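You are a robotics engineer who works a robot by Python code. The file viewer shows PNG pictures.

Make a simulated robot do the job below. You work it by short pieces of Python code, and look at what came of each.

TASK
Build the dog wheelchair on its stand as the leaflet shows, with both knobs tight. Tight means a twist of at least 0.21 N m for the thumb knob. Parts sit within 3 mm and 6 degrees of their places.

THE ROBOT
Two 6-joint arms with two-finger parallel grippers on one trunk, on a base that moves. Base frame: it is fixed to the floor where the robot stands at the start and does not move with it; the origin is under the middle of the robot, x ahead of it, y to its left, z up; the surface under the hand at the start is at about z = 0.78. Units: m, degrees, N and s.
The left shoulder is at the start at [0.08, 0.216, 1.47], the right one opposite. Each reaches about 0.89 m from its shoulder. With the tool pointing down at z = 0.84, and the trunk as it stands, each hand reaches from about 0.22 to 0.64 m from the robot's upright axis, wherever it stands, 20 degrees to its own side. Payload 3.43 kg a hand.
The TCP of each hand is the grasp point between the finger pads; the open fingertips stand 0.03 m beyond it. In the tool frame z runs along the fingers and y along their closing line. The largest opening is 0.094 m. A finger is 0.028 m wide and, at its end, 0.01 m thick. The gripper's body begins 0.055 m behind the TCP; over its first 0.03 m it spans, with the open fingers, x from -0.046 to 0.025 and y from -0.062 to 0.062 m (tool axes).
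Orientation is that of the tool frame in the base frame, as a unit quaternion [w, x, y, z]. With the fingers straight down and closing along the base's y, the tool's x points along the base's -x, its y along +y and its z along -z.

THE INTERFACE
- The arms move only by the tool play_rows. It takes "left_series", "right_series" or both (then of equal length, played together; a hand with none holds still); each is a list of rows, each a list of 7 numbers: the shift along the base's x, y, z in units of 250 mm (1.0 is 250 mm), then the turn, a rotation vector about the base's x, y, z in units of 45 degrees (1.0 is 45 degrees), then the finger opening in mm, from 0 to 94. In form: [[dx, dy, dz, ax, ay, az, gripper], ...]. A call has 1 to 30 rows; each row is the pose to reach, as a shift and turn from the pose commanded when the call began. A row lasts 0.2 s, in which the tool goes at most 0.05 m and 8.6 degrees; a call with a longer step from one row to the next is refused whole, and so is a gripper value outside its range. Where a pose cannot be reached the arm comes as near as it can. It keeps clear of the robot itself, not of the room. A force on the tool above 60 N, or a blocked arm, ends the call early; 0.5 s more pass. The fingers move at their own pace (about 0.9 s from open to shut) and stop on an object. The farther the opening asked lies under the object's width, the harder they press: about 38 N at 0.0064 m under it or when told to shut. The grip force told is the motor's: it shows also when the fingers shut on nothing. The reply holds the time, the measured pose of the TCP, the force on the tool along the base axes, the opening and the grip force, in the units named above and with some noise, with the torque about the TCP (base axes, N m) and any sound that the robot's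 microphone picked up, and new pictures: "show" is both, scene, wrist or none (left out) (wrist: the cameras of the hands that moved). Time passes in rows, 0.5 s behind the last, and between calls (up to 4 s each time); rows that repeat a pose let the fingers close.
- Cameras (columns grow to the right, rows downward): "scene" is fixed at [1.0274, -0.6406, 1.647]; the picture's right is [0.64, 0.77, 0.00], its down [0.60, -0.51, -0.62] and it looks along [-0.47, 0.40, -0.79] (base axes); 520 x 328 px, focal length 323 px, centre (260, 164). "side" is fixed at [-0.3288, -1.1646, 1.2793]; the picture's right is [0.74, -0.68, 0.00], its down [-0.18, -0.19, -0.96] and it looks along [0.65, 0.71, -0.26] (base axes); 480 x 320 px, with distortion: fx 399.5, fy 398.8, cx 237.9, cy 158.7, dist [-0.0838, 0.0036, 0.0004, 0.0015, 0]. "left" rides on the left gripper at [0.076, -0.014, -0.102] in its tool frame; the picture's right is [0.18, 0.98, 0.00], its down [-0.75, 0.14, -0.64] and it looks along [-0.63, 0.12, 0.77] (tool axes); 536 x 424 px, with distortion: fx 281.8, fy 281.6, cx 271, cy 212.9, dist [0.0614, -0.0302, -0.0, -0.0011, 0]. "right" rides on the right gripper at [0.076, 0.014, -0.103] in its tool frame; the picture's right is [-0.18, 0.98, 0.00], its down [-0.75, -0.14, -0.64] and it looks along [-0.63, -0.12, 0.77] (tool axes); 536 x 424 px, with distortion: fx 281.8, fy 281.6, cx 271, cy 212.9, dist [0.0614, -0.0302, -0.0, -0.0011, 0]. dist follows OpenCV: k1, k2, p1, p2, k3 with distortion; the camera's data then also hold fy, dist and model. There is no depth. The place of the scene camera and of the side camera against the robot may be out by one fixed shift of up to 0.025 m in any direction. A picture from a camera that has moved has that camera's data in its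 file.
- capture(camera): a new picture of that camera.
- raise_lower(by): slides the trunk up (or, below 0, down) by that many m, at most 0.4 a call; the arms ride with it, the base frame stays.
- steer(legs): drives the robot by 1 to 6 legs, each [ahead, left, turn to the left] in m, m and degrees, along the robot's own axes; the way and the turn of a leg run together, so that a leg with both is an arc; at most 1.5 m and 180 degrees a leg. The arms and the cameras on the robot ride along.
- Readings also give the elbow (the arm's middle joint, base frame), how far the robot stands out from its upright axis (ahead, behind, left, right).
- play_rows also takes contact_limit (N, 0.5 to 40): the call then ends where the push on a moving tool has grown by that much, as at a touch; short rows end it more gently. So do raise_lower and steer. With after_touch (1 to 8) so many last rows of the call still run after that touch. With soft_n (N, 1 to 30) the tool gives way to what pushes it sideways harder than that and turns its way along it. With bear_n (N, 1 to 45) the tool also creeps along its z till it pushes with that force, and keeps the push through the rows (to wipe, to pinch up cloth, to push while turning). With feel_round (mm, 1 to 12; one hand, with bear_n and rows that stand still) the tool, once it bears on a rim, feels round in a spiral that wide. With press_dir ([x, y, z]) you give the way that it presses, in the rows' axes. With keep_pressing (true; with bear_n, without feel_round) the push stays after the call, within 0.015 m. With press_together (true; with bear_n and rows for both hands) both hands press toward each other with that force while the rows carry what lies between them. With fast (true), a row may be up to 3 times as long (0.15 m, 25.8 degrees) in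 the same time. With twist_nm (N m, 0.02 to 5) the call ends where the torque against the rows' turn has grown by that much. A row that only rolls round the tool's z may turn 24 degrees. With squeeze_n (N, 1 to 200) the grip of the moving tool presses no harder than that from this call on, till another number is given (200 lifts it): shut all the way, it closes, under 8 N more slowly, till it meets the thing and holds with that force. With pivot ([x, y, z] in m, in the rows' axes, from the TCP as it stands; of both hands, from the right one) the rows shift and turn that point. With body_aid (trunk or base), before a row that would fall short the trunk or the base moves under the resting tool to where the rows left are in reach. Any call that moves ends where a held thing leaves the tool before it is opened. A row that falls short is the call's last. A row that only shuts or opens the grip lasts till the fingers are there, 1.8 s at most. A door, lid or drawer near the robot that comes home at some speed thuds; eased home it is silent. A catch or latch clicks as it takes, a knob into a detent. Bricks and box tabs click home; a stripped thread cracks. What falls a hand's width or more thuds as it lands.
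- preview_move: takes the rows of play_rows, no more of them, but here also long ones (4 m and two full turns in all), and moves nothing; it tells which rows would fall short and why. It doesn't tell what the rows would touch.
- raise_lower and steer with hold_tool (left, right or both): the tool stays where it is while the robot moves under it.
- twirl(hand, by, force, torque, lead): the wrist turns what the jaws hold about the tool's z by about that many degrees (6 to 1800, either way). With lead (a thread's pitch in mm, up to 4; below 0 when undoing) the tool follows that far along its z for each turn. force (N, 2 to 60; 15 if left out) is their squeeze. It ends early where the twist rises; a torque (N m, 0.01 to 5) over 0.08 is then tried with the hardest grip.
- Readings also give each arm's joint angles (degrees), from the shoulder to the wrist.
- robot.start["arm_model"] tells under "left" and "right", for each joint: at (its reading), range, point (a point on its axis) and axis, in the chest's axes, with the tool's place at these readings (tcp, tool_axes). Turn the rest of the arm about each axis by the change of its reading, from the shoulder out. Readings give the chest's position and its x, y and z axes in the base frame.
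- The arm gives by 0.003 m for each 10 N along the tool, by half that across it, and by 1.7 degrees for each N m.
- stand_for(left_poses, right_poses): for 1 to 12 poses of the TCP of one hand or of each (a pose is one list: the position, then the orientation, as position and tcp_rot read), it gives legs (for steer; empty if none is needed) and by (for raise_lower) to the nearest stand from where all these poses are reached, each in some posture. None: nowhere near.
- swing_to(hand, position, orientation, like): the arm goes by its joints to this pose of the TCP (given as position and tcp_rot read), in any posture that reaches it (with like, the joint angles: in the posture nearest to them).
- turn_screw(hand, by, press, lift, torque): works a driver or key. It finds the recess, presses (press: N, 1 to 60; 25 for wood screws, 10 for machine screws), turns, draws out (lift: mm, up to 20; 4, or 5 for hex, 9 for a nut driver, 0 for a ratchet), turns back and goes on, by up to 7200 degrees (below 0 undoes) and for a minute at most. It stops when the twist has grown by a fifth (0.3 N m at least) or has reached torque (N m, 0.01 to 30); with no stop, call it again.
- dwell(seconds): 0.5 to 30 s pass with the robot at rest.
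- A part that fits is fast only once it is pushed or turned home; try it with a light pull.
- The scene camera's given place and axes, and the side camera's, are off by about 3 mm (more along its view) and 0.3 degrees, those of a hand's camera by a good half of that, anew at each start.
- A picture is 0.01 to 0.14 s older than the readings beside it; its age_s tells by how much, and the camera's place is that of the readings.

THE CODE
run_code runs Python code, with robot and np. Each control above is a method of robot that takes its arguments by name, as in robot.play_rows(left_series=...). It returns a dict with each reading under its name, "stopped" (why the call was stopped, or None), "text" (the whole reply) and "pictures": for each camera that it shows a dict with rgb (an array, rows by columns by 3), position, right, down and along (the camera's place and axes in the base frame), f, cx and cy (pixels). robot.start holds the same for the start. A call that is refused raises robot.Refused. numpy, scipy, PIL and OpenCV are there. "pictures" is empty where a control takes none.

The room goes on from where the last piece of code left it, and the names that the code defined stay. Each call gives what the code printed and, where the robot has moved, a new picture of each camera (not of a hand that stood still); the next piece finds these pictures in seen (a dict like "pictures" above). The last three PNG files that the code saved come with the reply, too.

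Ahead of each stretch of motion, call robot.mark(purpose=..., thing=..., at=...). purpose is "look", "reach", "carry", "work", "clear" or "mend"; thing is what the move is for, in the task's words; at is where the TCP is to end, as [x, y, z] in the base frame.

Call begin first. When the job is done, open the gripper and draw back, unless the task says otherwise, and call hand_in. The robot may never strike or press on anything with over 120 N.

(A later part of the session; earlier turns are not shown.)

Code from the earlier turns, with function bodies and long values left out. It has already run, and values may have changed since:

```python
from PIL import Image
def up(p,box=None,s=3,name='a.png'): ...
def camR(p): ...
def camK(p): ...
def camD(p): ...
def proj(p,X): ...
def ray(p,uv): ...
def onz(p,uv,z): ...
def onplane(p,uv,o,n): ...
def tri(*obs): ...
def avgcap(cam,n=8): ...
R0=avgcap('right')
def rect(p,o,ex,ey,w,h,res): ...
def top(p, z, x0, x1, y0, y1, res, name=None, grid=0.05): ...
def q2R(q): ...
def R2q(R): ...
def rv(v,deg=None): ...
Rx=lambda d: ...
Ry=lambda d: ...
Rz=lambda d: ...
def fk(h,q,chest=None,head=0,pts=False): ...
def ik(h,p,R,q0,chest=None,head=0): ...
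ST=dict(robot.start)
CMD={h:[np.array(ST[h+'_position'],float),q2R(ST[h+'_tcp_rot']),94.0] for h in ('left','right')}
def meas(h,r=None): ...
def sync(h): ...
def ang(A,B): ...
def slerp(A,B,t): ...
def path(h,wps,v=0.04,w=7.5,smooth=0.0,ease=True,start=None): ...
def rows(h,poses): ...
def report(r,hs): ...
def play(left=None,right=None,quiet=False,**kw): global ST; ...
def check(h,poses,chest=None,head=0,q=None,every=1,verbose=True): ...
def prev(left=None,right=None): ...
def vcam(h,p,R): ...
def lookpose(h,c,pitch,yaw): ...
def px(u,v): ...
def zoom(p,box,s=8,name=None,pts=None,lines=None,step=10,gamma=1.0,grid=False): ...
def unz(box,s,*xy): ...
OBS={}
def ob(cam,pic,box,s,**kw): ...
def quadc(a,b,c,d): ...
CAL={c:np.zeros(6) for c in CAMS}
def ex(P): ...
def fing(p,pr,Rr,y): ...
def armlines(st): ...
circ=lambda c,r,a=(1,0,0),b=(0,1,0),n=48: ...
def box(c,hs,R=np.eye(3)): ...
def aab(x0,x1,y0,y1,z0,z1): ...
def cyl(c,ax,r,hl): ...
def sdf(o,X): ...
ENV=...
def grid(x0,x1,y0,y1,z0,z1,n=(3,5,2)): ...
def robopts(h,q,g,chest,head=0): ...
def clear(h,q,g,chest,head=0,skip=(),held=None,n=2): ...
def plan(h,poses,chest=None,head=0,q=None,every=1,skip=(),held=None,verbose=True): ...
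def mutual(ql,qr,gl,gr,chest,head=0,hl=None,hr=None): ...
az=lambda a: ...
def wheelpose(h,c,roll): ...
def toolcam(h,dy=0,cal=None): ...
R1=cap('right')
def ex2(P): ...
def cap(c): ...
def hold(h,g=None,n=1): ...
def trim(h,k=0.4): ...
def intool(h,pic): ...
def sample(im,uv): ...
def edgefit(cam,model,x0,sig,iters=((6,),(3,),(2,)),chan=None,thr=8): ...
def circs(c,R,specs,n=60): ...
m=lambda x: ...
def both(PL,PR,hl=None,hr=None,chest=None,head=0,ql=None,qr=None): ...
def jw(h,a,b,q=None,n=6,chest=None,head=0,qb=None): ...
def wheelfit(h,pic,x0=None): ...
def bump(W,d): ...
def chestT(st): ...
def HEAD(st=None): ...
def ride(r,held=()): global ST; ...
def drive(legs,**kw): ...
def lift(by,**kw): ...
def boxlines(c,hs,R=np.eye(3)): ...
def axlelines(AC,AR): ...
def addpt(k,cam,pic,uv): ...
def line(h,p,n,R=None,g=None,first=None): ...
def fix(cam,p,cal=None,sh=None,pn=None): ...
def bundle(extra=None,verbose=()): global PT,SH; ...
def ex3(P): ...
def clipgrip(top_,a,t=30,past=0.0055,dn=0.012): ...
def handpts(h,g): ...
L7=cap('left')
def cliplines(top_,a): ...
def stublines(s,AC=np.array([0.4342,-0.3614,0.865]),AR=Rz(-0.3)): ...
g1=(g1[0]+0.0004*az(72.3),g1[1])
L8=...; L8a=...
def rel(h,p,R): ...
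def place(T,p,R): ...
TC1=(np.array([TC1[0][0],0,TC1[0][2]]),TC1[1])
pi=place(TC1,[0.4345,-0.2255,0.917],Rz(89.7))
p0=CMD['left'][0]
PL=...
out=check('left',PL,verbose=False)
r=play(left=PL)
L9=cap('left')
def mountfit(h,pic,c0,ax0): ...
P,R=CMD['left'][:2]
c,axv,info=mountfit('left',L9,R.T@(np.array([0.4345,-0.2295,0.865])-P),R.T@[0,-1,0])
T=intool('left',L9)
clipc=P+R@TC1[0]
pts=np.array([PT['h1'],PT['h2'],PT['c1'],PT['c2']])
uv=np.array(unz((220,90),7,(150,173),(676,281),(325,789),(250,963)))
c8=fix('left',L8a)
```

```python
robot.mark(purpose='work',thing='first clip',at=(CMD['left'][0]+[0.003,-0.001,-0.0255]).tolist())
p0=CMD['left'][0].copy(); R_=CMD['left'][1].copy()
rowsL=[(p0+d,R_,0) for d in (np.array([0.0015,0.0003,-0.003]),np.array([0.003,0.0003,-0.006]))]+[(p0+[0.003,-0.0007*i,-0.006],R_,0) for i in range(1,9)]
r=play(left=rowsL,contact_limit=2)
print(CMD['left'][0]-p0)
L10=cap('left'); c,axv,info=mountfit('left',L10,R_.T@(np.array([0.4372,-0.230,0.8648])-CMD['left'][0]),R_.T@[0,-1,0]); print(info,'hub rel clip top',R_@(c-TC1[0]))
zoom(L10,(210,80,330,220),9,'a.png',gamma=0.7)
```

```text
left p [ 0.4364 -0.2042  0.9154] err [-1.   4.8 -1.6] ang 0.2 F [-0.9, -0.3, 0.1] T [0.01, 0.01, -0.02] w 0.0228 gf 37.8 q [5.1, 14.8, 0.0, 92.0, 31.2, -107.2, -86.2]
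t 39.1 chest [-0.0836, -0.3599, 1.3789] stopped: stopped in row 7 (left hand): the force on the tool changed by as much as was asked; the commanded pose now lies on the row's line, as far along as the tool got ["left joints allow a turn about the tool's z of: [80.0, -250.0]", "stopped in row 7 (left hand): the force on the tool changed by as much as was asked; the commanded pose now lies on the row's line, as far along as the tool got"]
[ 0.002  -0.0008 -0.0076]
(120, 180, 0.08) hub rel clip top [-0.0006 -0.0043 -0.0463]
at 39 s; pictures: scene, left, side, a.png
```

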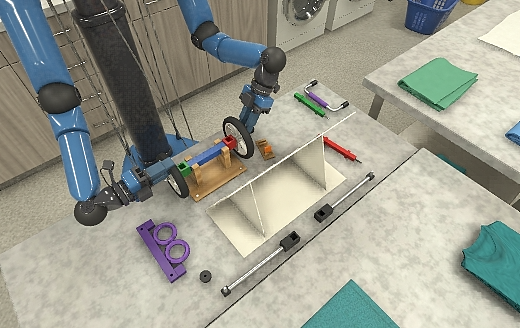

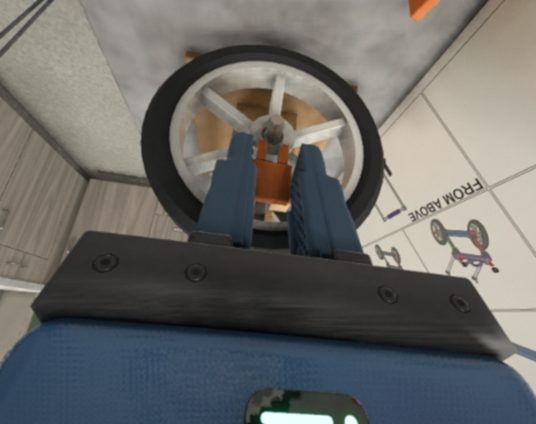

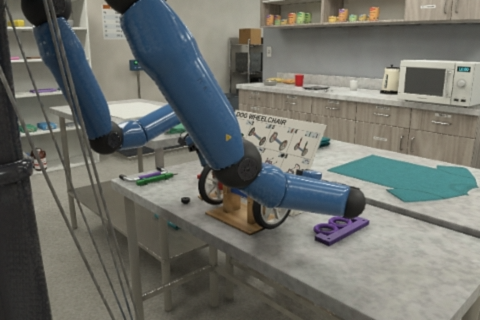

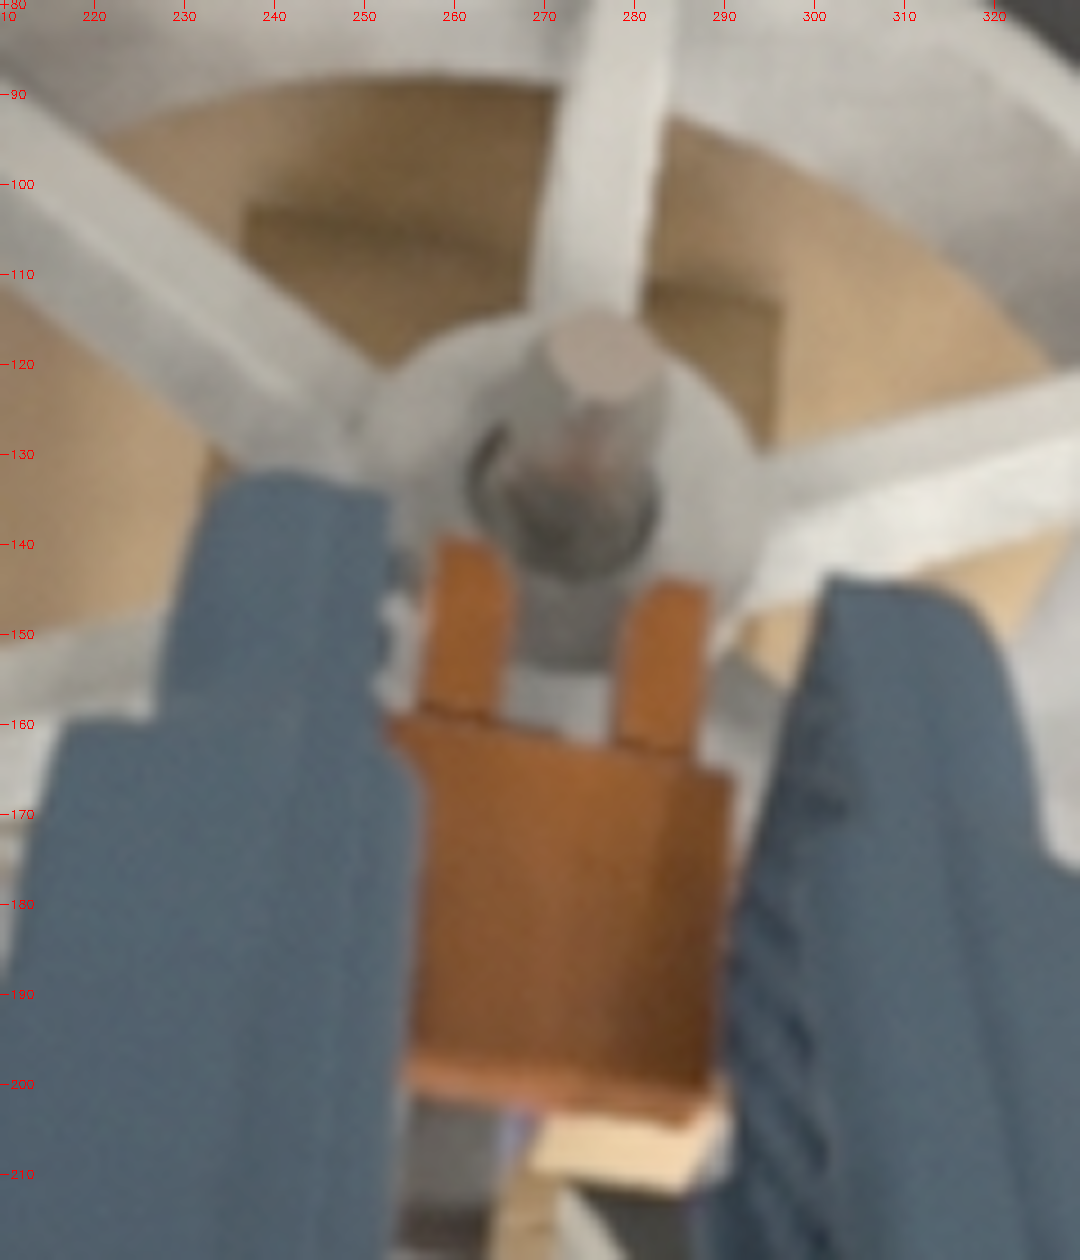

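```python
p0=CMD['left'][0].copy(); R_=CMD['left'][1].copy()
r=play(left=line('left',p0+[0,0,-0.023],12),contact_limit=9)
L11=cap('left'); c,axv,info=mountfit('left',L11,R_.T@(np.array([0.4365,-0.230,0.864])-CMD['left'][0]),R_.T@[0,-1,0]); print(info,'hub rel clip top',R_@(c-TC1[0]))
zoom(L11,(210,90,330,230),9,'a.png',gamma=0.7)
```

```text
left p [ 0.4363 -0.2039  0.9083] err [-0.1  0.3 15.9] ang 0.5 F [-0.8, 0.8, 1.7] T [-0.02, 0.01, 0.02] w 0.0228 gf 38.1 q [5.3, 14.7, 0.0, 90.4, 31.5, -105.9, -87.3]
t 41.3 chest [-0.0844, -0.3597, 1.3788] stopped: stopped in row 8 (left hand): the force on the tool changed by as much as was asked; the commanded pose now lies on the row's line, as far along as the tool got ["left joints allow a turn about the tool's z of: [80.0, -260.0]", "stopped in row 8 (left hand): the force on the tool changed by as much as was asked; the commanded pose now lies on the row's line, as far along as the tool got"]
(111, 180, 0.09) hub rel clip top [ 0.0001 -0.0043 -0.038 ]
at 41 s; pictures: scene, left, side, a.png
```

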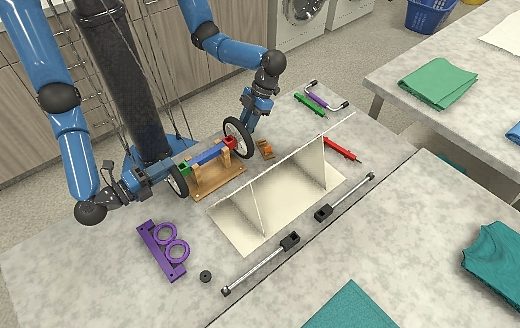

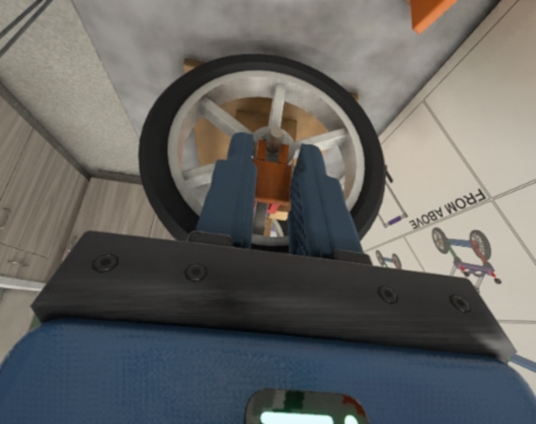

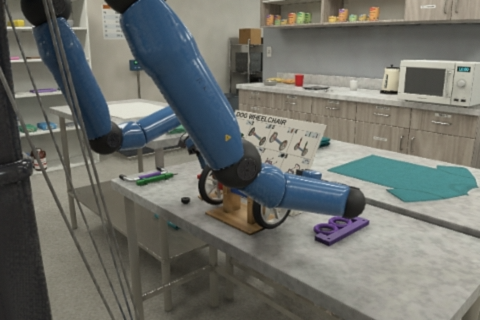

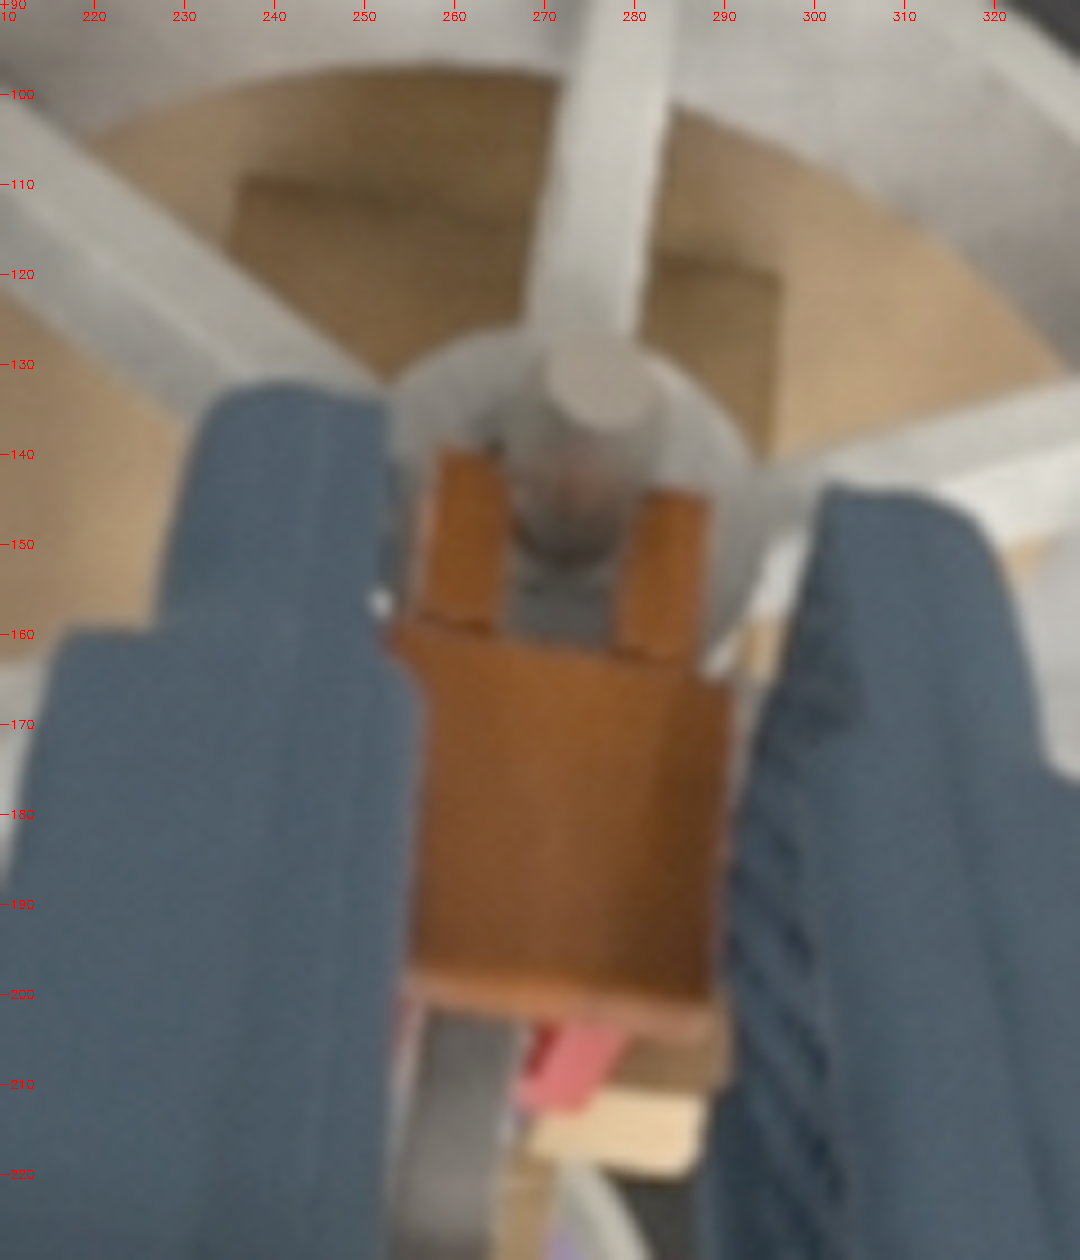

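```python
print(onz(fix('right',R0),unz((260,0),7,(1314,466),(1490,483),(1468,531),(1293,510),(1135,835),(1290,846),(1275,885),(1119,869)),0.822))
T=intool('left',L11); B=R_.T
hubc=c.copy(); ax=-axv
def tcirc(d,r_): return circ(hubc+ax*d+B@[0,0,0.0003],r_,B@[1,0,0],B@[0,0,1],40)
Ls=[tcirc(0,0.0141),tcirc(0.0072,0.005),tcirc(0.0155,0.003)]
a=zoom(T,(250,120,296,172),16,step=5,gamma=0.6);b=zoom(T,(250,120,296,172),16,step=5,gamma=0.6,lines=Ls)
Image.fromarray(np.hstack([a,b])).save('a.png')
g=L11['rgb'].astype(float); ch=np.clip((g[...,0]-g[...,2])/(g[...,0]+g[...,2]+1)*400,0,255).astype(np.uint8)
g=L10['rgb'].astype(float); ch0=np.clip((g[...,0]-g[...,2])/(g[...,0]+g[...,2]+1)*400,0,255).astype(np.uint8)
Image.fromarray(np.hstack([zoom({'rgb':np.dstack([x]*3)},(250,120,296,172),16,step=5) for x in (ch0,ch)])).save('b.png')
```

```text
[[ 0.4467 -0.164   0.822 ]
 [ 0.453  -0.1418  0.822 ]
 [ 0.4585 -0.143   0.822 ]
 [ 0.4516 -0.1655  0.822 ]
 [ 0.4921 -0.1784  0.822 ]
 [ 0.498  -0.1567  0.822 ]
 [ 0.5037 -0.1576  0.822 ]
 [ 0.4969 -0.1798  0.822 ]]
at 41 s; pictures: a.png, b.png
```

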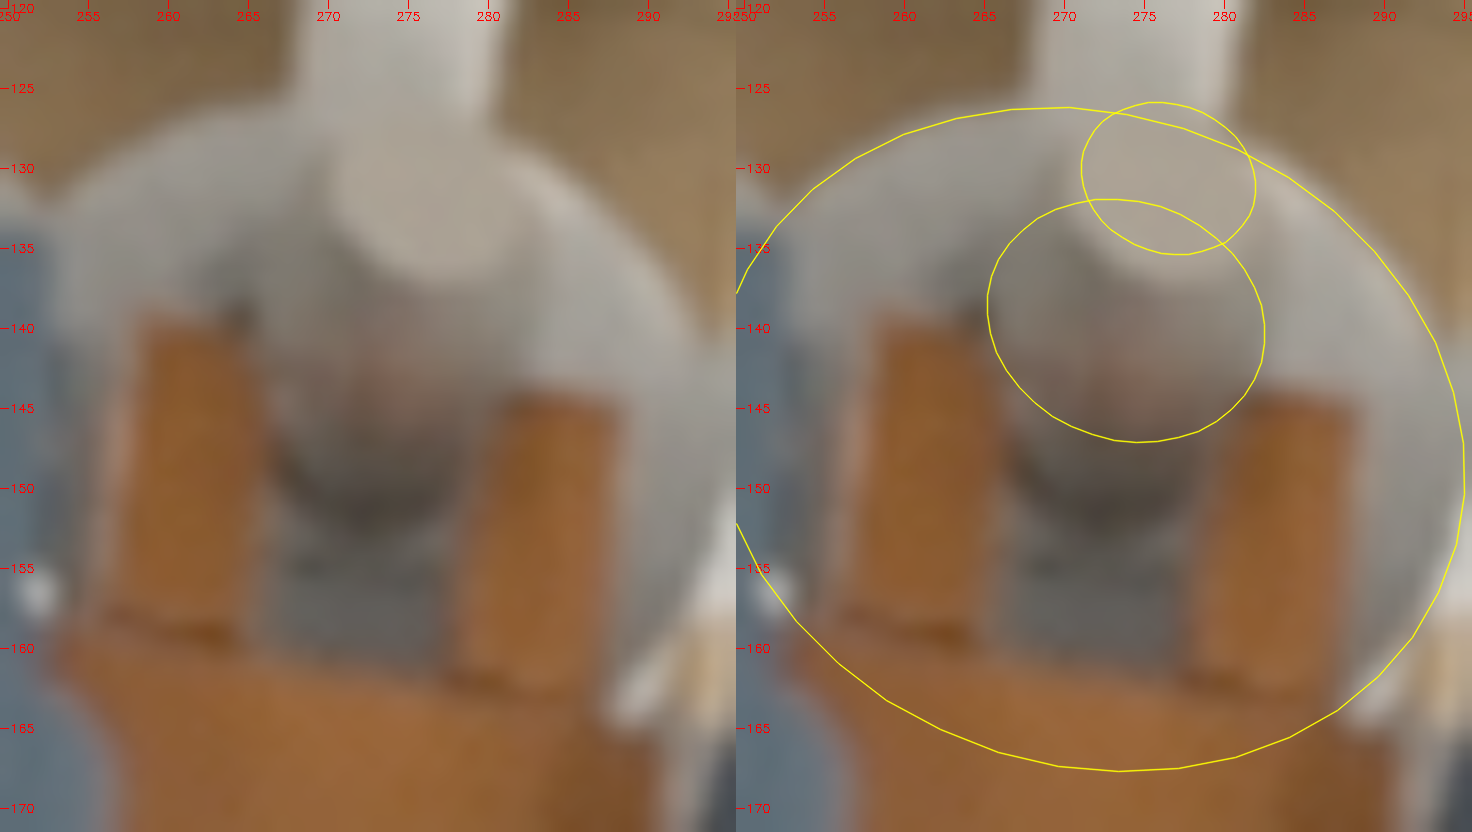

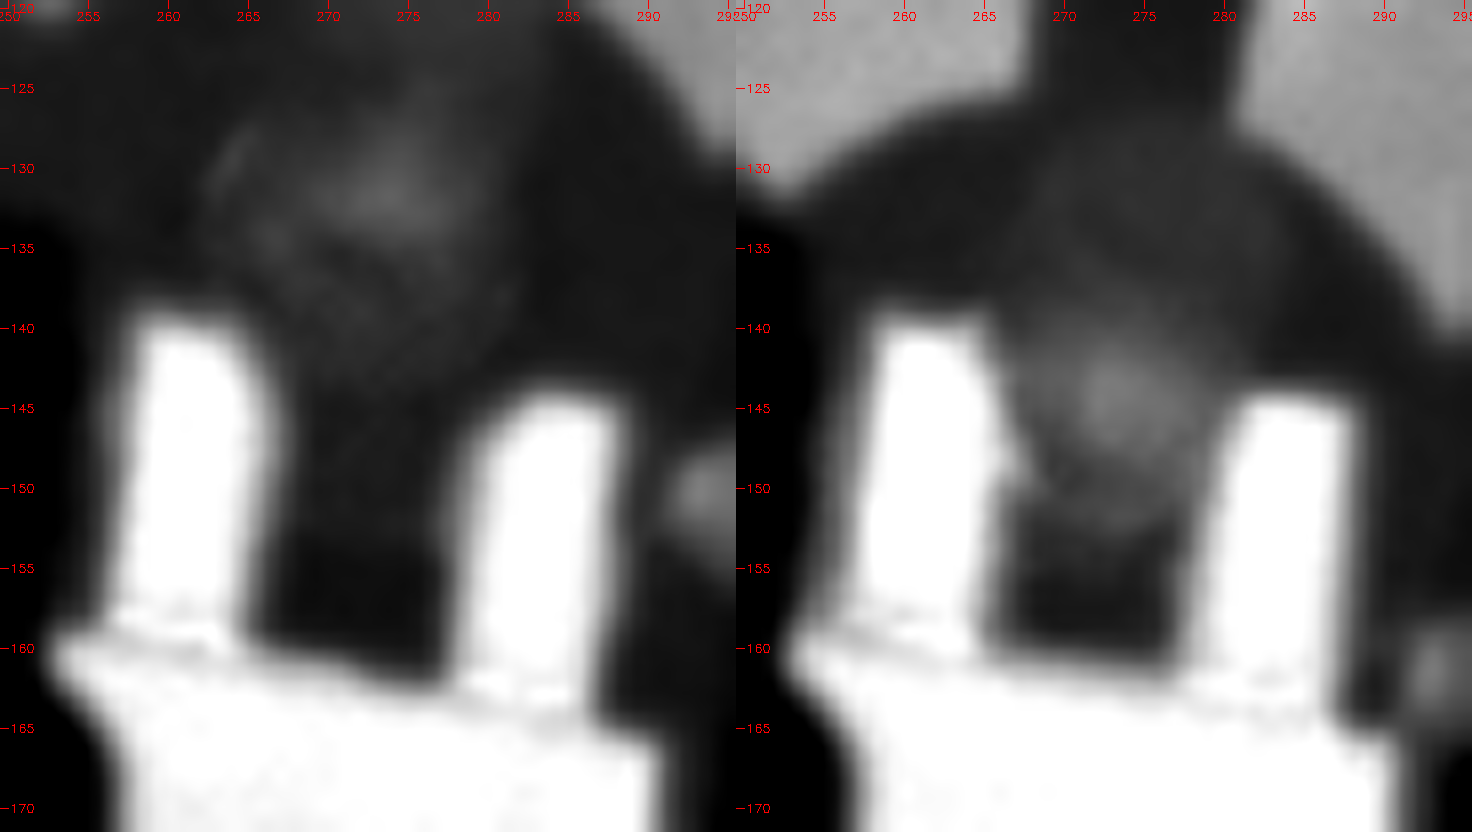

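```python
p0=CMD['left'][0].copy(); R_=CMD['left'][1].copy()
rowsL=[(p0+[0,0.0005,0.001],R_,0),(p0+[0,0.0011,0.001],R_,0)]+[(p0+[0,0.0011,0.001-0.0016*i],R_,0) for i in range(1,11)]
r=play(left=rowsL,contact_limit=10)
L12=cap('left'); c,axv,info=mountfit('left',L12,R_.T@(np.array([0.4365,-0.230,0.864])-CMD['left'][0]),R_.T@[0,-1,0]); print(info,'hub rel clip top',R_@(c-TC1[0]))
zoom(L12,(210,100,330,240),9,'a.png',gamma=0.7)
```

```text
left p [ 0.4356 -0.2037  0.9069] err [-0.7 -0.9 13.6] ang 0.1 F [-0.4, 0.8, 3.9] T [-0.1, 0.01, -0.04] w 0.0228 gf 38.4 q [5.4, 14.6, 0.0, 90.4, 31.4, -105.8, -87.4]
t 43.3 chest [-0.0847, -0.36, 1.3804] stopped: stopped in row 8 (left hand): the force on the tool changed by as much as was asked; the commanded pose now lies on the row's line, as far along as the tool got ["left joints allow a turn about the tool's z of: [80.0, -260.0]", "stopped in row 8 (left hand): the force on the tool changed by as much as was asked; the commanded pose now lies on the row's line, as far along as the tool got"]
(108, 180, 0.07) hub rel clip top [ 0.     -0.0051 -0.0378]
at 43 s; pictures: scene, side, a.png
```

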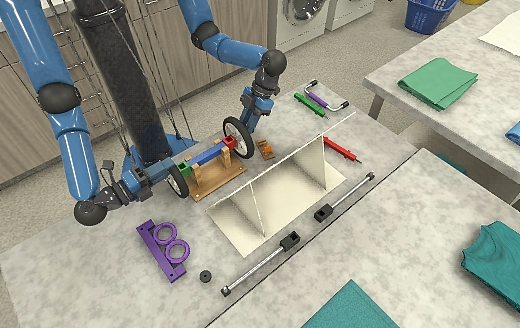

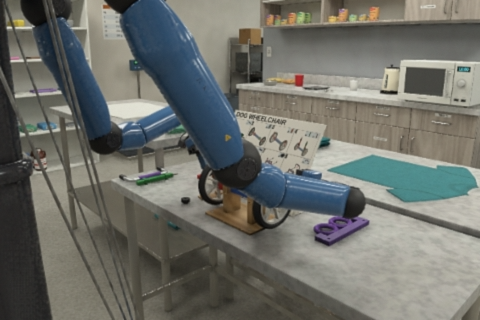

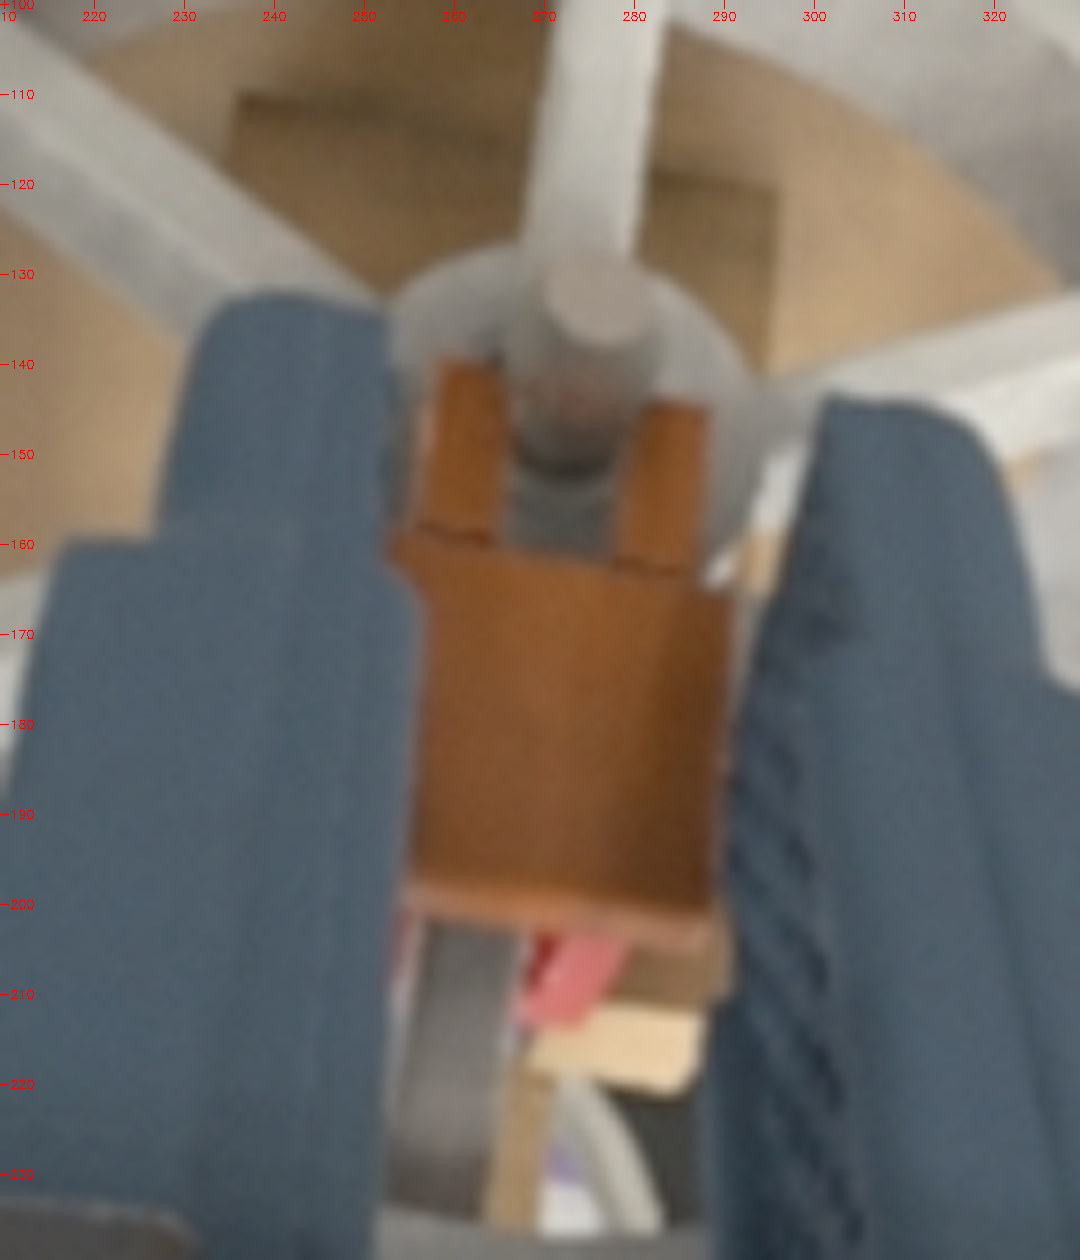

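```python
Image.fromarray(np.hstack([zoom(L7,(235,72,315,197),10,step=5,gamma=0.6),zoom(L8a,(232,100,322,225),10,step=5,gamma=0.6)])).save('a.png')
zoom(R0,(385,25,480,135),12,'b.png',step=5)
```

```text
at 43 s; pictures: a.png, b.png
```

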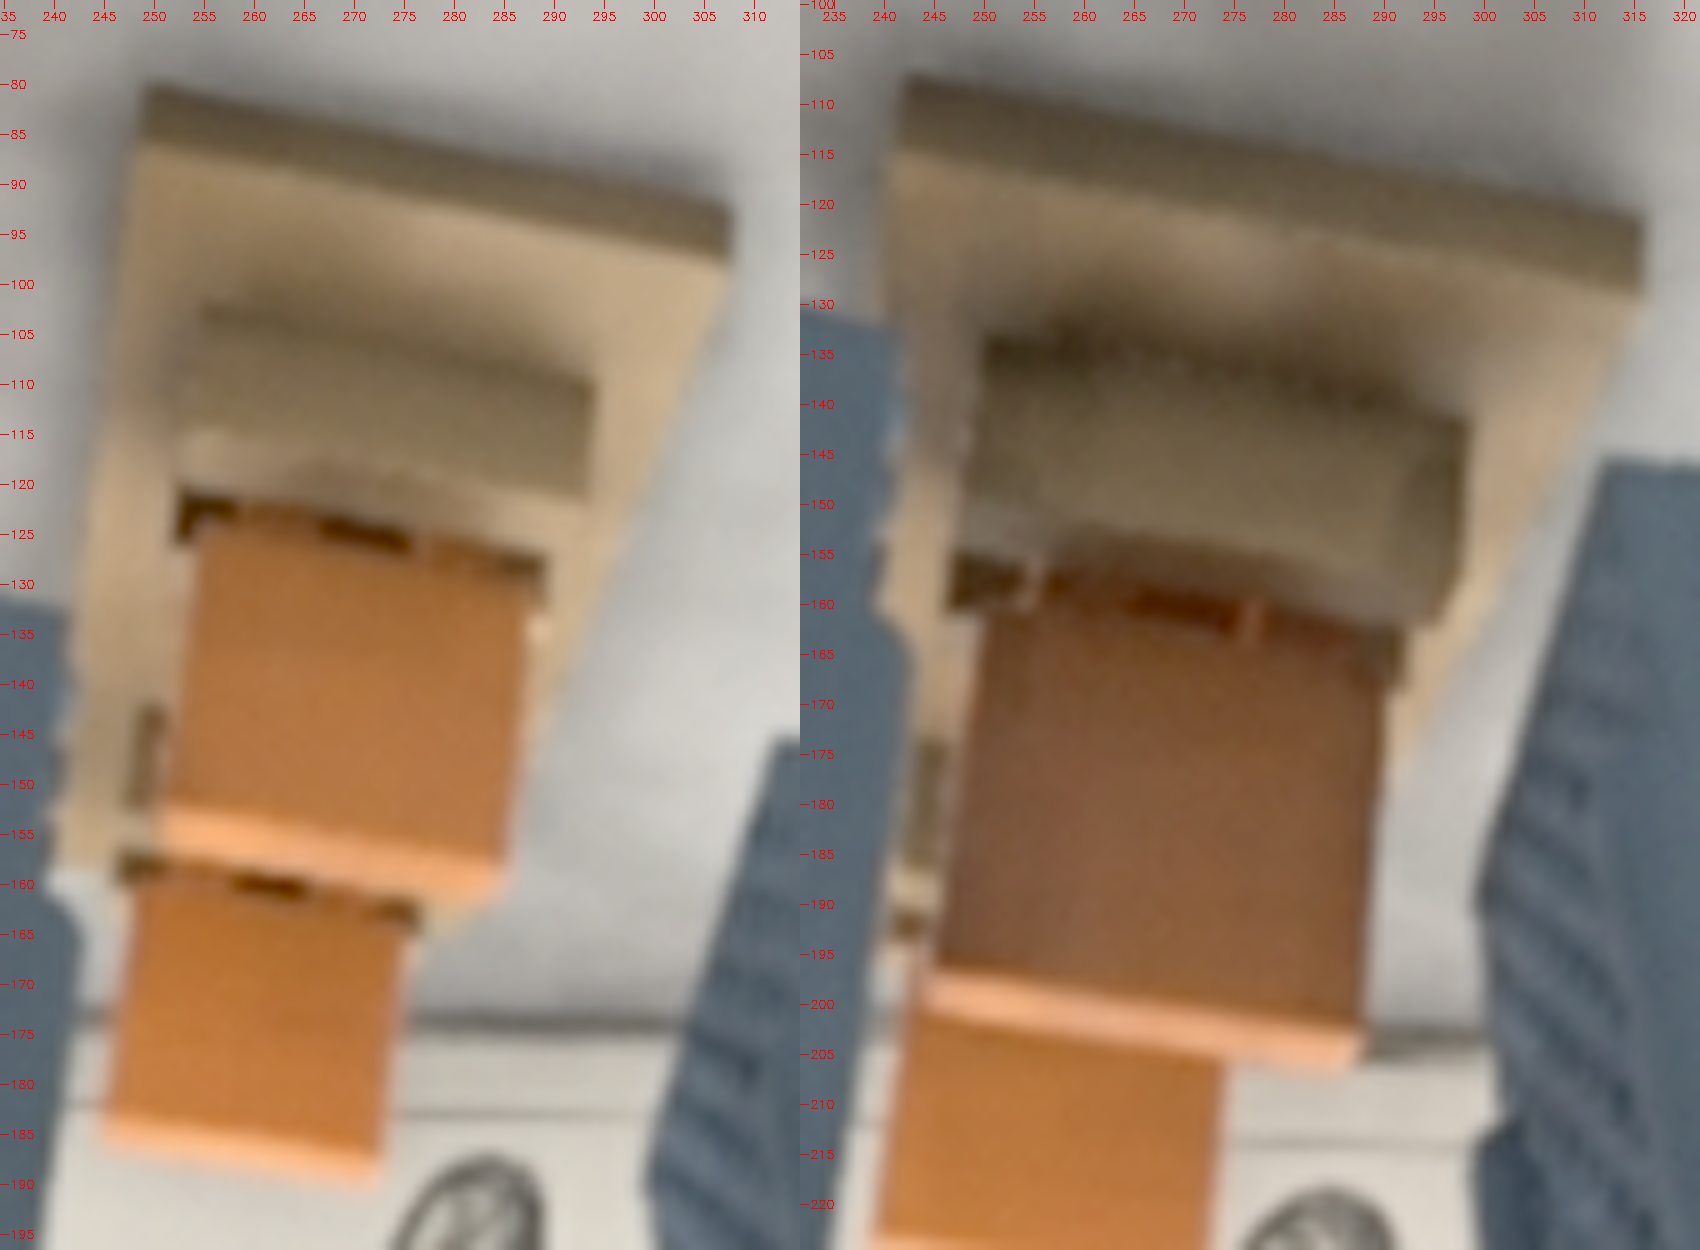

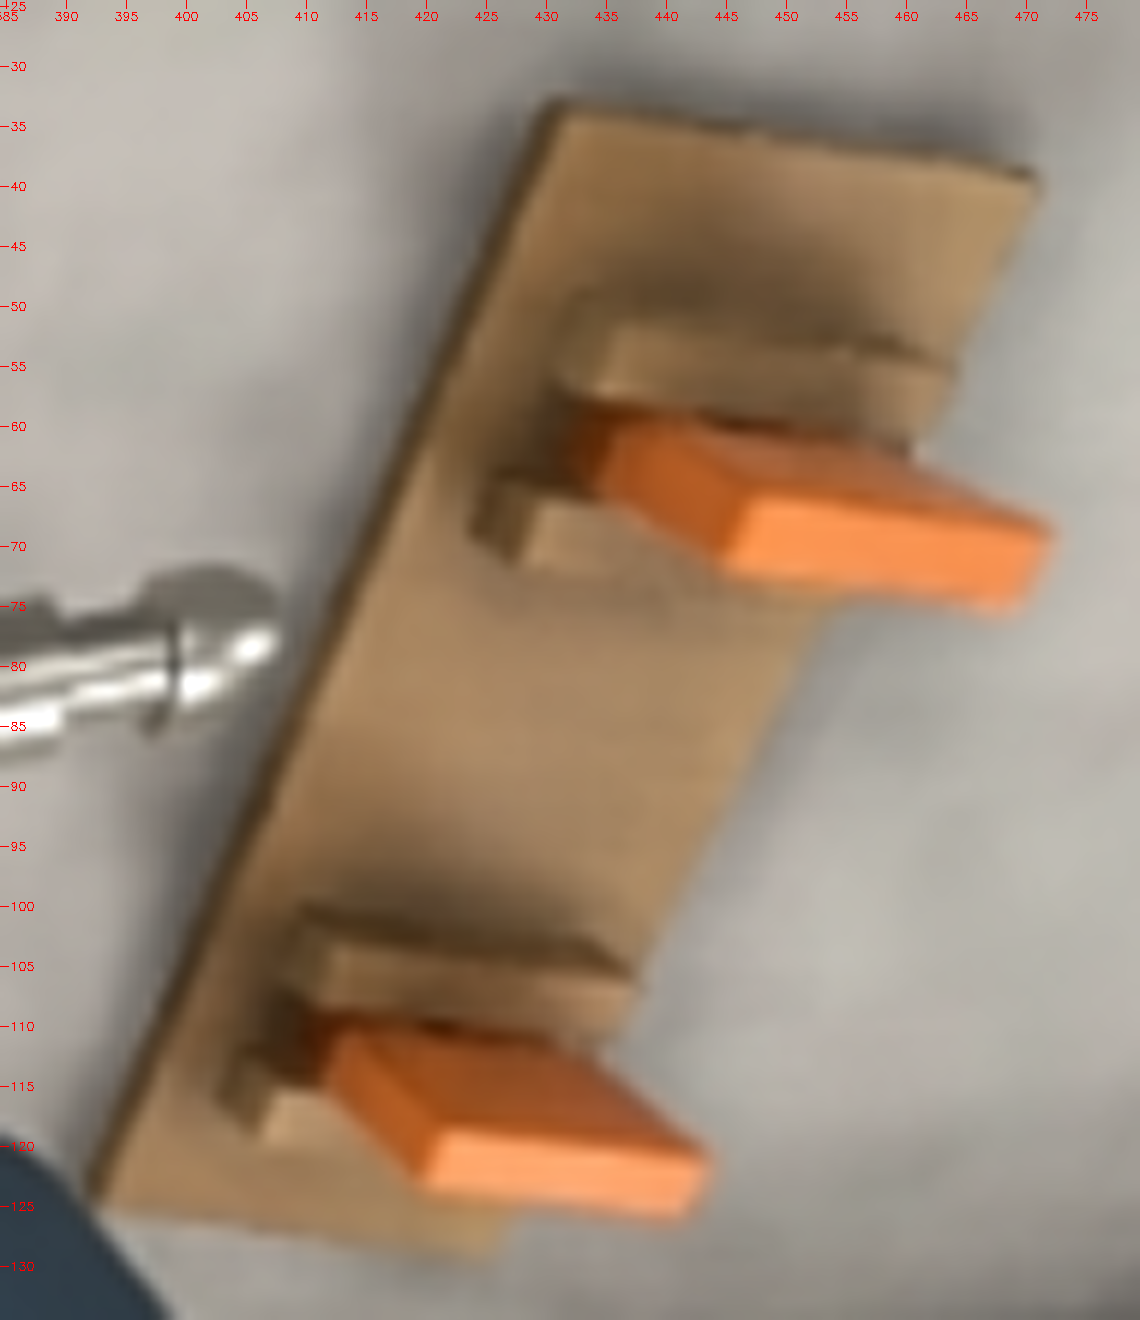

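```python
for k in ('h1','h2','h3'): OBS[k]=[o for o in OBS[k] if o[1] is not R0]
ob('left',L7,(235,72),10,h1=(138,142),h2=(732,265),h3=(45,868),c1a=(158,802),c1b=(507,864),c2a=(103,1108),c2b=(380,1160))
ob('left',L8a,(232,100),10,h1=(92,145),h2=(845,297),c1a=(130,965),c1b=(564,1027))
ob('right',R0,(385,25),12,h1=(562,105),h2=(1043,178),h3=(98,1205),c1a=(755,492),c1b=(1057,528),c2a=(437,1127),c2b=(712,1155))
ob('left',L7,(0,0),1,k1=(261,10)); ob('left',L8,(0,0),1,k1=(255,24))
def ex4(P): 
    z=np.array([P[k][2] for k in('c1','c2','c1a','c1b','c2a','c2b')]); return ex3(P)+list((z-z.mean())/0.0003)
bundle(ex4,['h1','h2','h3','c1a','c1b','c2a','c2b','c1','c2','k1'])
def w2t(h,pic,X):
    c=fix(h,pic); T=toolcam(h,0,CAL[h]); return T['position']+(np.array(X)-c['position'])@camR(c)@camR(T).T
def toolcam(h,dy=0,cal=None):
    c=vcam(h,np.array([0,dy,0.]),np.eye(3)); return fix(h,c,np.zeros(6) if cal is None else cal,None,np.zeros(6))
f=w2t('left',L8a,(PT['c1a']+PT['c1b'])/2); print('front top edge in tool',f,'old',TC1[0]+0.003*TC1[1][:,0],'diff in clip axes',TC1[1].T@(f-TC1[0]-0.003*TC1[1][:,0]),'width',np.linalg.norm(PT['c1a']-PT['c1b']))
```

```text
shift [ -0.2328  -1.2267 -11.1311] {'scene': ([-0.2, -0.5, 1.1], [-0.08, -0.05, -0.12]), 'side': ([0.6, 0.3, 1.2], [-0.07, 0.04, -0.08]), 'left': ([-0.9, 1.2, 0.1], [0.0, -0.01, -0.04]), 'right': ([-0.3, 0.8, -0.3], [-0.01, -0.01, 0.0])}
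h1 [ 0.4268 -0.1655  0.7852] [('scene', [-0.2, -0.1]), ('side', [0.1, 0.2]), ('left', [-0.4, -0.3]), ('left', [0.1, 0.2]), ('right', [0.4, 0.2])]
h2 [ 0.439  -0.1279  0.7853] [('side', [-0.1, -0.5]), ('left', [0.1, 0.0]), ('left', [-0.0, -0.2]), ('right', [-0.1, 0.1])]
h3 [ 0.5118 -0.1931  0.7853] [('scene', [-0.6, -0.5]), ('left', [0.4, -0.3]), ('right', [-0.3, 0.4])]
c1a [ 0.4466 -0.1636  0.8214] [('left', [0.3, 0.2]), ('left', [-0.2, -0.2]), ('right', [-0.0, -0.0])]
c1b [ 0.4535 -0.1412  0.8213] [('left', [0.1, -0.1]), ('left', [-0.1, 0.1]), ('right', [-0.0, 0.0])]
c2a [ 0.492  -0.1786  0.8212] [('left', [-0.3, 0.6]), ('right', [0.2, -0.2])]
c2b [ 0.4989 -0.1563  0.8214] [('left', [0.1, 0.0]), ('right', [-0.1, -0.0])]
c1 [ 0.4528 -0.1536  0.8214] [('right', [0.1, 0.0]), ('scene', [-0.0, 0.3]), ('side', [0.0, 0.7])]
c2 [ 0.4986 -0.1678  0.8214] [('right', [0.6, 0.5]), ('scene', [0.1, 0.5]), ('left', [0.2, -0.5])]
k1 [ 0.3747 -0.1463  0.7963] [('scene', [0.1, -0.0]), ('side', [-0.1, 0.2]), ('left', [0.0, -0.1]), ('left', [-0.0, 0.1])]
front top edge in tool [-0.0149 -0.0005  0.017 ] old [-0.0137  0.      0.0148] diff in clip axes [-0.0021  0.0005 -0.0013] width 0.023477677880391828
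at 43 s; pictures: none, as the robot has not moved
```

```python
TC1=(TC1[0]+TC1[1]@[-0.0021,0,-0.0013],TC1[1])
p0=CMD['left'][0].copy(); R_=CMD['left'][1].copy()
rowsL=[(p0+[0,0.0005,0.0018],R_,0),(p0+[0,0.0013,0.0018],R_,0)]+[(p0+[0,0.0013,0.0018-0.0016*i],R_,0) for i in range(1,12)]
r=play(left=rowsL,contact_limit=12)
def hubrel(h,TC,y):
    p=cap(h); R_=CMD[h][1]; c,axv,info=mountfit(h,p,R_.T@(np.array([0.4355,y,0.864])-CMD[h][0]),R_.T@[0,-1 if h=='left' else 1,0]); print(info,'hub rel clip top',R_@(c-TC[0])); return p
L13=hubrel('left',TC1,-0.230)
zoom(L13,(210,100,330,240),9,'a.png',gamma=0.7)
```

```text
left p [ 0.4364 -0.2013  0.899 ] err [0.8 1.1 7.9] ang 0.3 F [-0.2, 0.3, 2.0] T [-0.12, 0.05, -0.03] w 0.0228 gf 38.3 q [5.5, 14.6, 0.0, 88.8, 31.0, -104.9, -88.2]
t 46.5 chest [-0.0846, -0.3598, 1.3803] stopped: stopped in row 13 (left hand): the force on the tool changed by as much as was asked; the commanded pose now lies on the row's line, as far along as the tool got ["left joints allow a turn about the tool's z of: [80.0, -260.0]", 'heard: snap', "stopped in row 13 (left hand): the force on the tool changed by as much as was asked; the commanded pose now lies on the row's line, as far along as the tool got"]
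(73, 180, 0.05) hub rel clip top [-0.     -0.0039 -0.0271]
at 47 s; pictures: scene, left, side, a.png
```

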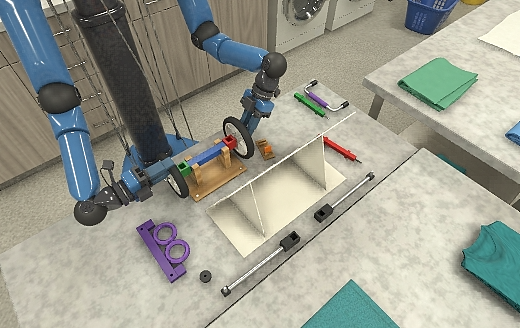

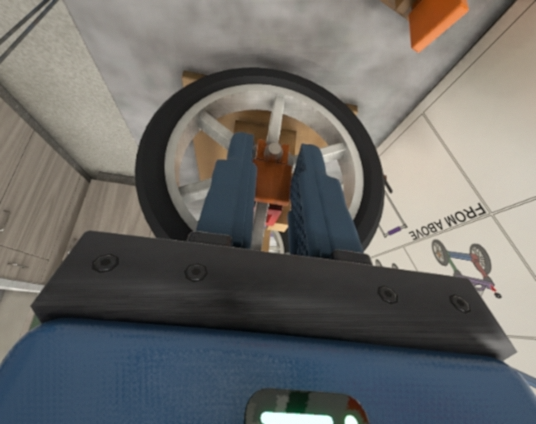

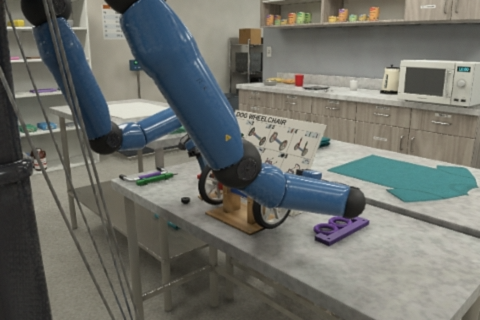

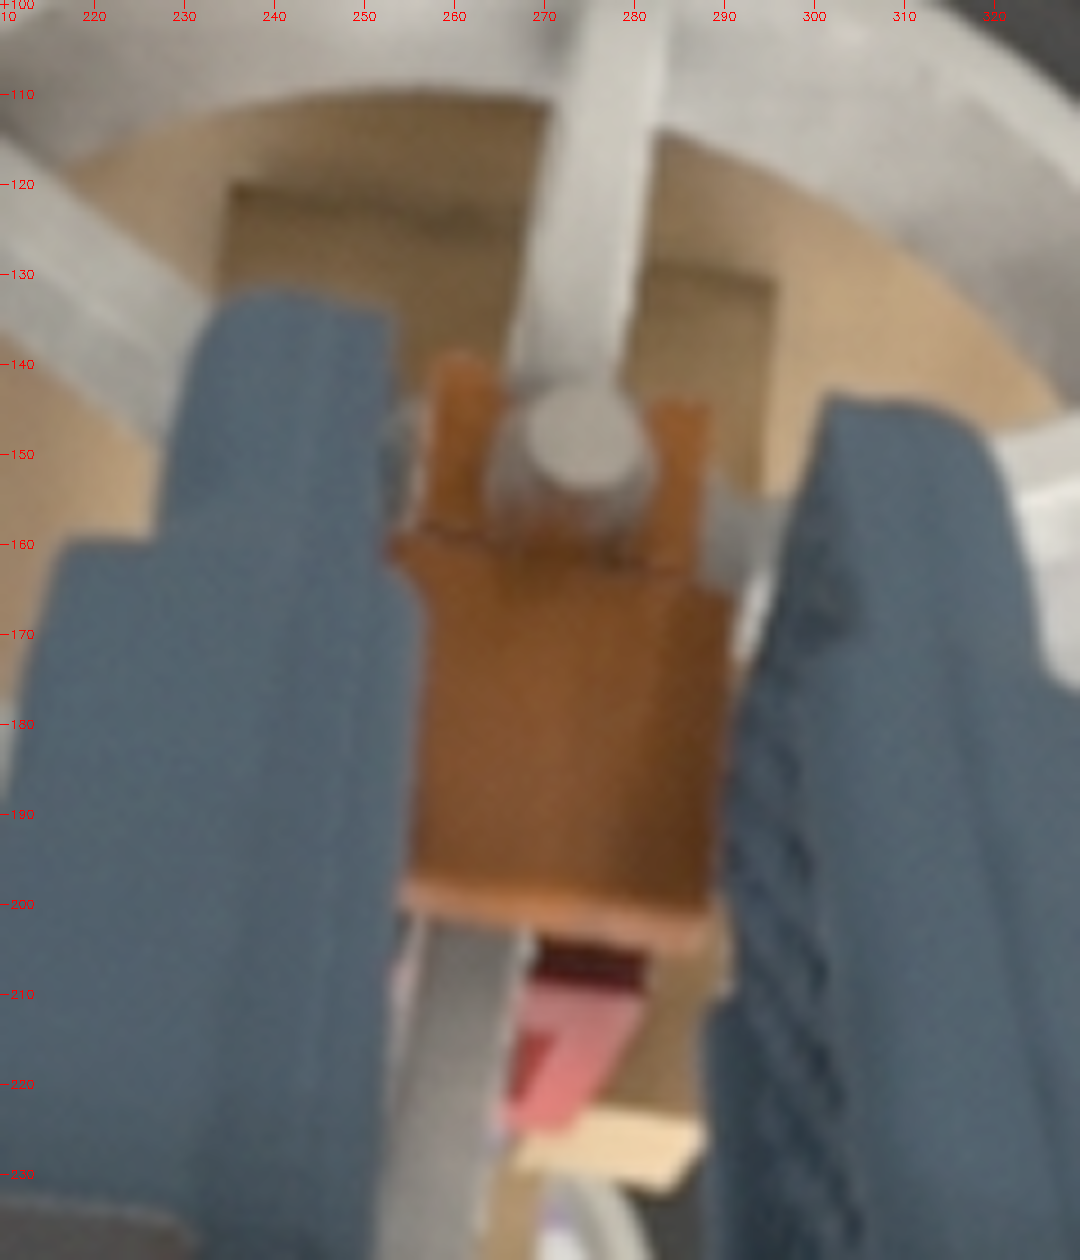

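```python
ENV.pop('clip1'); ENV['clipL']=aab(0.422,0.447,-0.229,-0.222,0.855,0.893)
ENV['wheelL']=cyl([0.4345,-0.2415,0.865],[0,1,0],0.075,0.012)
for t in (33,38):
  for cz in (1.36,1.345):
    ch=np.array([-0.0845,-0.36,cz]); print('t',t,cz)
    g2=clipgrip(PT['c2'],162.7,t=t,past=0.005); f2=clipgrip([0.4335,-0.4985,0.892],-90,t=t,past=0.005)
    plan('right',[(g2[0]-0.05*g2[1][:,2],g2[1],33),(*g2,33),(g2[0]+[0,0,0.03],g2[1],23)],ch,q=[-40,20,0,60,0,-70,0],skip=('clip2',))
    plan('right',[(f2[0]+[0,-0.01,0.03],f2[1],23),(*f2,23)],ch,q=[5,14,0,90,30,-105,-80])
# green upright from the right hand's picture over wheel A
c=fix('right',R1); top(c,0.799,0.325,0.53,0.07,0.17,0.0002,'a.png',grid=0.01)
```

```text
t 33 1.36
r 0 [ 0.451 -0.153  0.869] [-53  40  45 -32 -75  76]  [(20, 'wheelL', 'body'), (29, 'stubL', 'finger')]
r 1 [ 0.477 -0.161  0.827] [-50  52  12 -37 -56  86] ERR 2 [(4, 'clipL', 'body'), (5, 'stubL', 'body')]
r 2 [ 0.477 -0.161  0.857] [-50  44  35 -33 -68  77]  [(12, 'wheelL', 'body'), (15, 'clipL', 'body')]
r 0 [ 0.434 -0.532  0.928] [   9   16   95   36 -112  -85]  [(9, 'wheelR', 'finger'), (32, 'stubR', 'finger')]
r 1 [ 0.434 -0.522  0.898] [   8   14   91   34 -107  -87]  [(-1, 'wheelR', 'finger'), (8, 'stubR', 'finger')]
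t 33 1.345
r 0 [ 0.451 -0.153  0.869] [-53  39  49 -32 -78  74]  [(20, 'wheelL', 'body'), (29, 'stubL', 'finger')]
r 1 [ 0.477 -0.161  0.827] [-50  47  26 -34 -64  80]  [(5, 'clipL', 'body'), (5, 'stubL', 'body')]
r 2 [ 0.477 -0.161  0.857] [-50  43  40 -32 -72  75]  [(12, 'wheelL', 'body'), (15, 'clipL', 'body')]
r 0 [ 0.434 -0.532  0.928] [   9   16   97   36 -114  -84]  [(9, 'wheelR', 'finger'), (32, 'stubR', 'finger')]
r 1 [ 0.434 -0.522  0.898] [   8   15   93   35 -109  -86]  [(-1, 'wheelR', 'finger'), (8, 'stubR', 'finger')]
t 38 1.36
r 0 [ 0.446 -0.151  0.864] [-54  39  44 -38 -73  80]  [(23, 'wheelL', 'body'), (30, 'stubL', 'finger')]
r 1 [ 0.475 -0.161  0.824] [-51  51  12 -43 -56  91] ERR 3 [(4, 'clipL', 'body'), (5, 'stubL', 'body')]
r 2 [ 0.475 -0.161  0.854] [-52  44  33 -39 -67  81]  [(13, 'clipL', 'body'), (14, 'wheelL', 'body')]
r 0 [ 0.434 -0.533  0.925] [  11   16   93   40 -111  -87]  [(9, 'wheelR', 'finger'), (29, 'stubR', 'finger')]
r 1 [ 0.434 -0.523  0.895] [  10   15   89   39 -106  -89]  [(-1, 'wheelR', 'finger'), (6, 'stubR', 'finger')]
t 38 1.345
r 0 [ 0.446 -0.151  0.864] [-54  38  48 -37 -76  78]  [(23, 'wheelL', 'body'), (30, 'stubL', 'finger')]
r 1 [ 0.475 -0.161  0.824] [-52  47  24 -40 -62  86]  [(5, 'stubL', 'body'), (6, 'clipL', 'body')]
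r 2 [ 0.475 -0.161  0.854] [-52  42  39 -38 -70  78]  [(13, 'clipL', 'body'), (14, 'wheelL', 'body')]
r 0 [ 0.434 -0.533  0.925] [  11   16   95   41 -113  -85]  [(9, 'wheelR', 'finger'), (29, 'stubR', 'finger')]
r 1 [ 0.434 -0.523  0.895] [  10   15   91   40 -108  -87]  [(-1, 'wheelR', 'finger'), (6, 'stubR', 'finger')]
at 47 s; pictures: a.png
```

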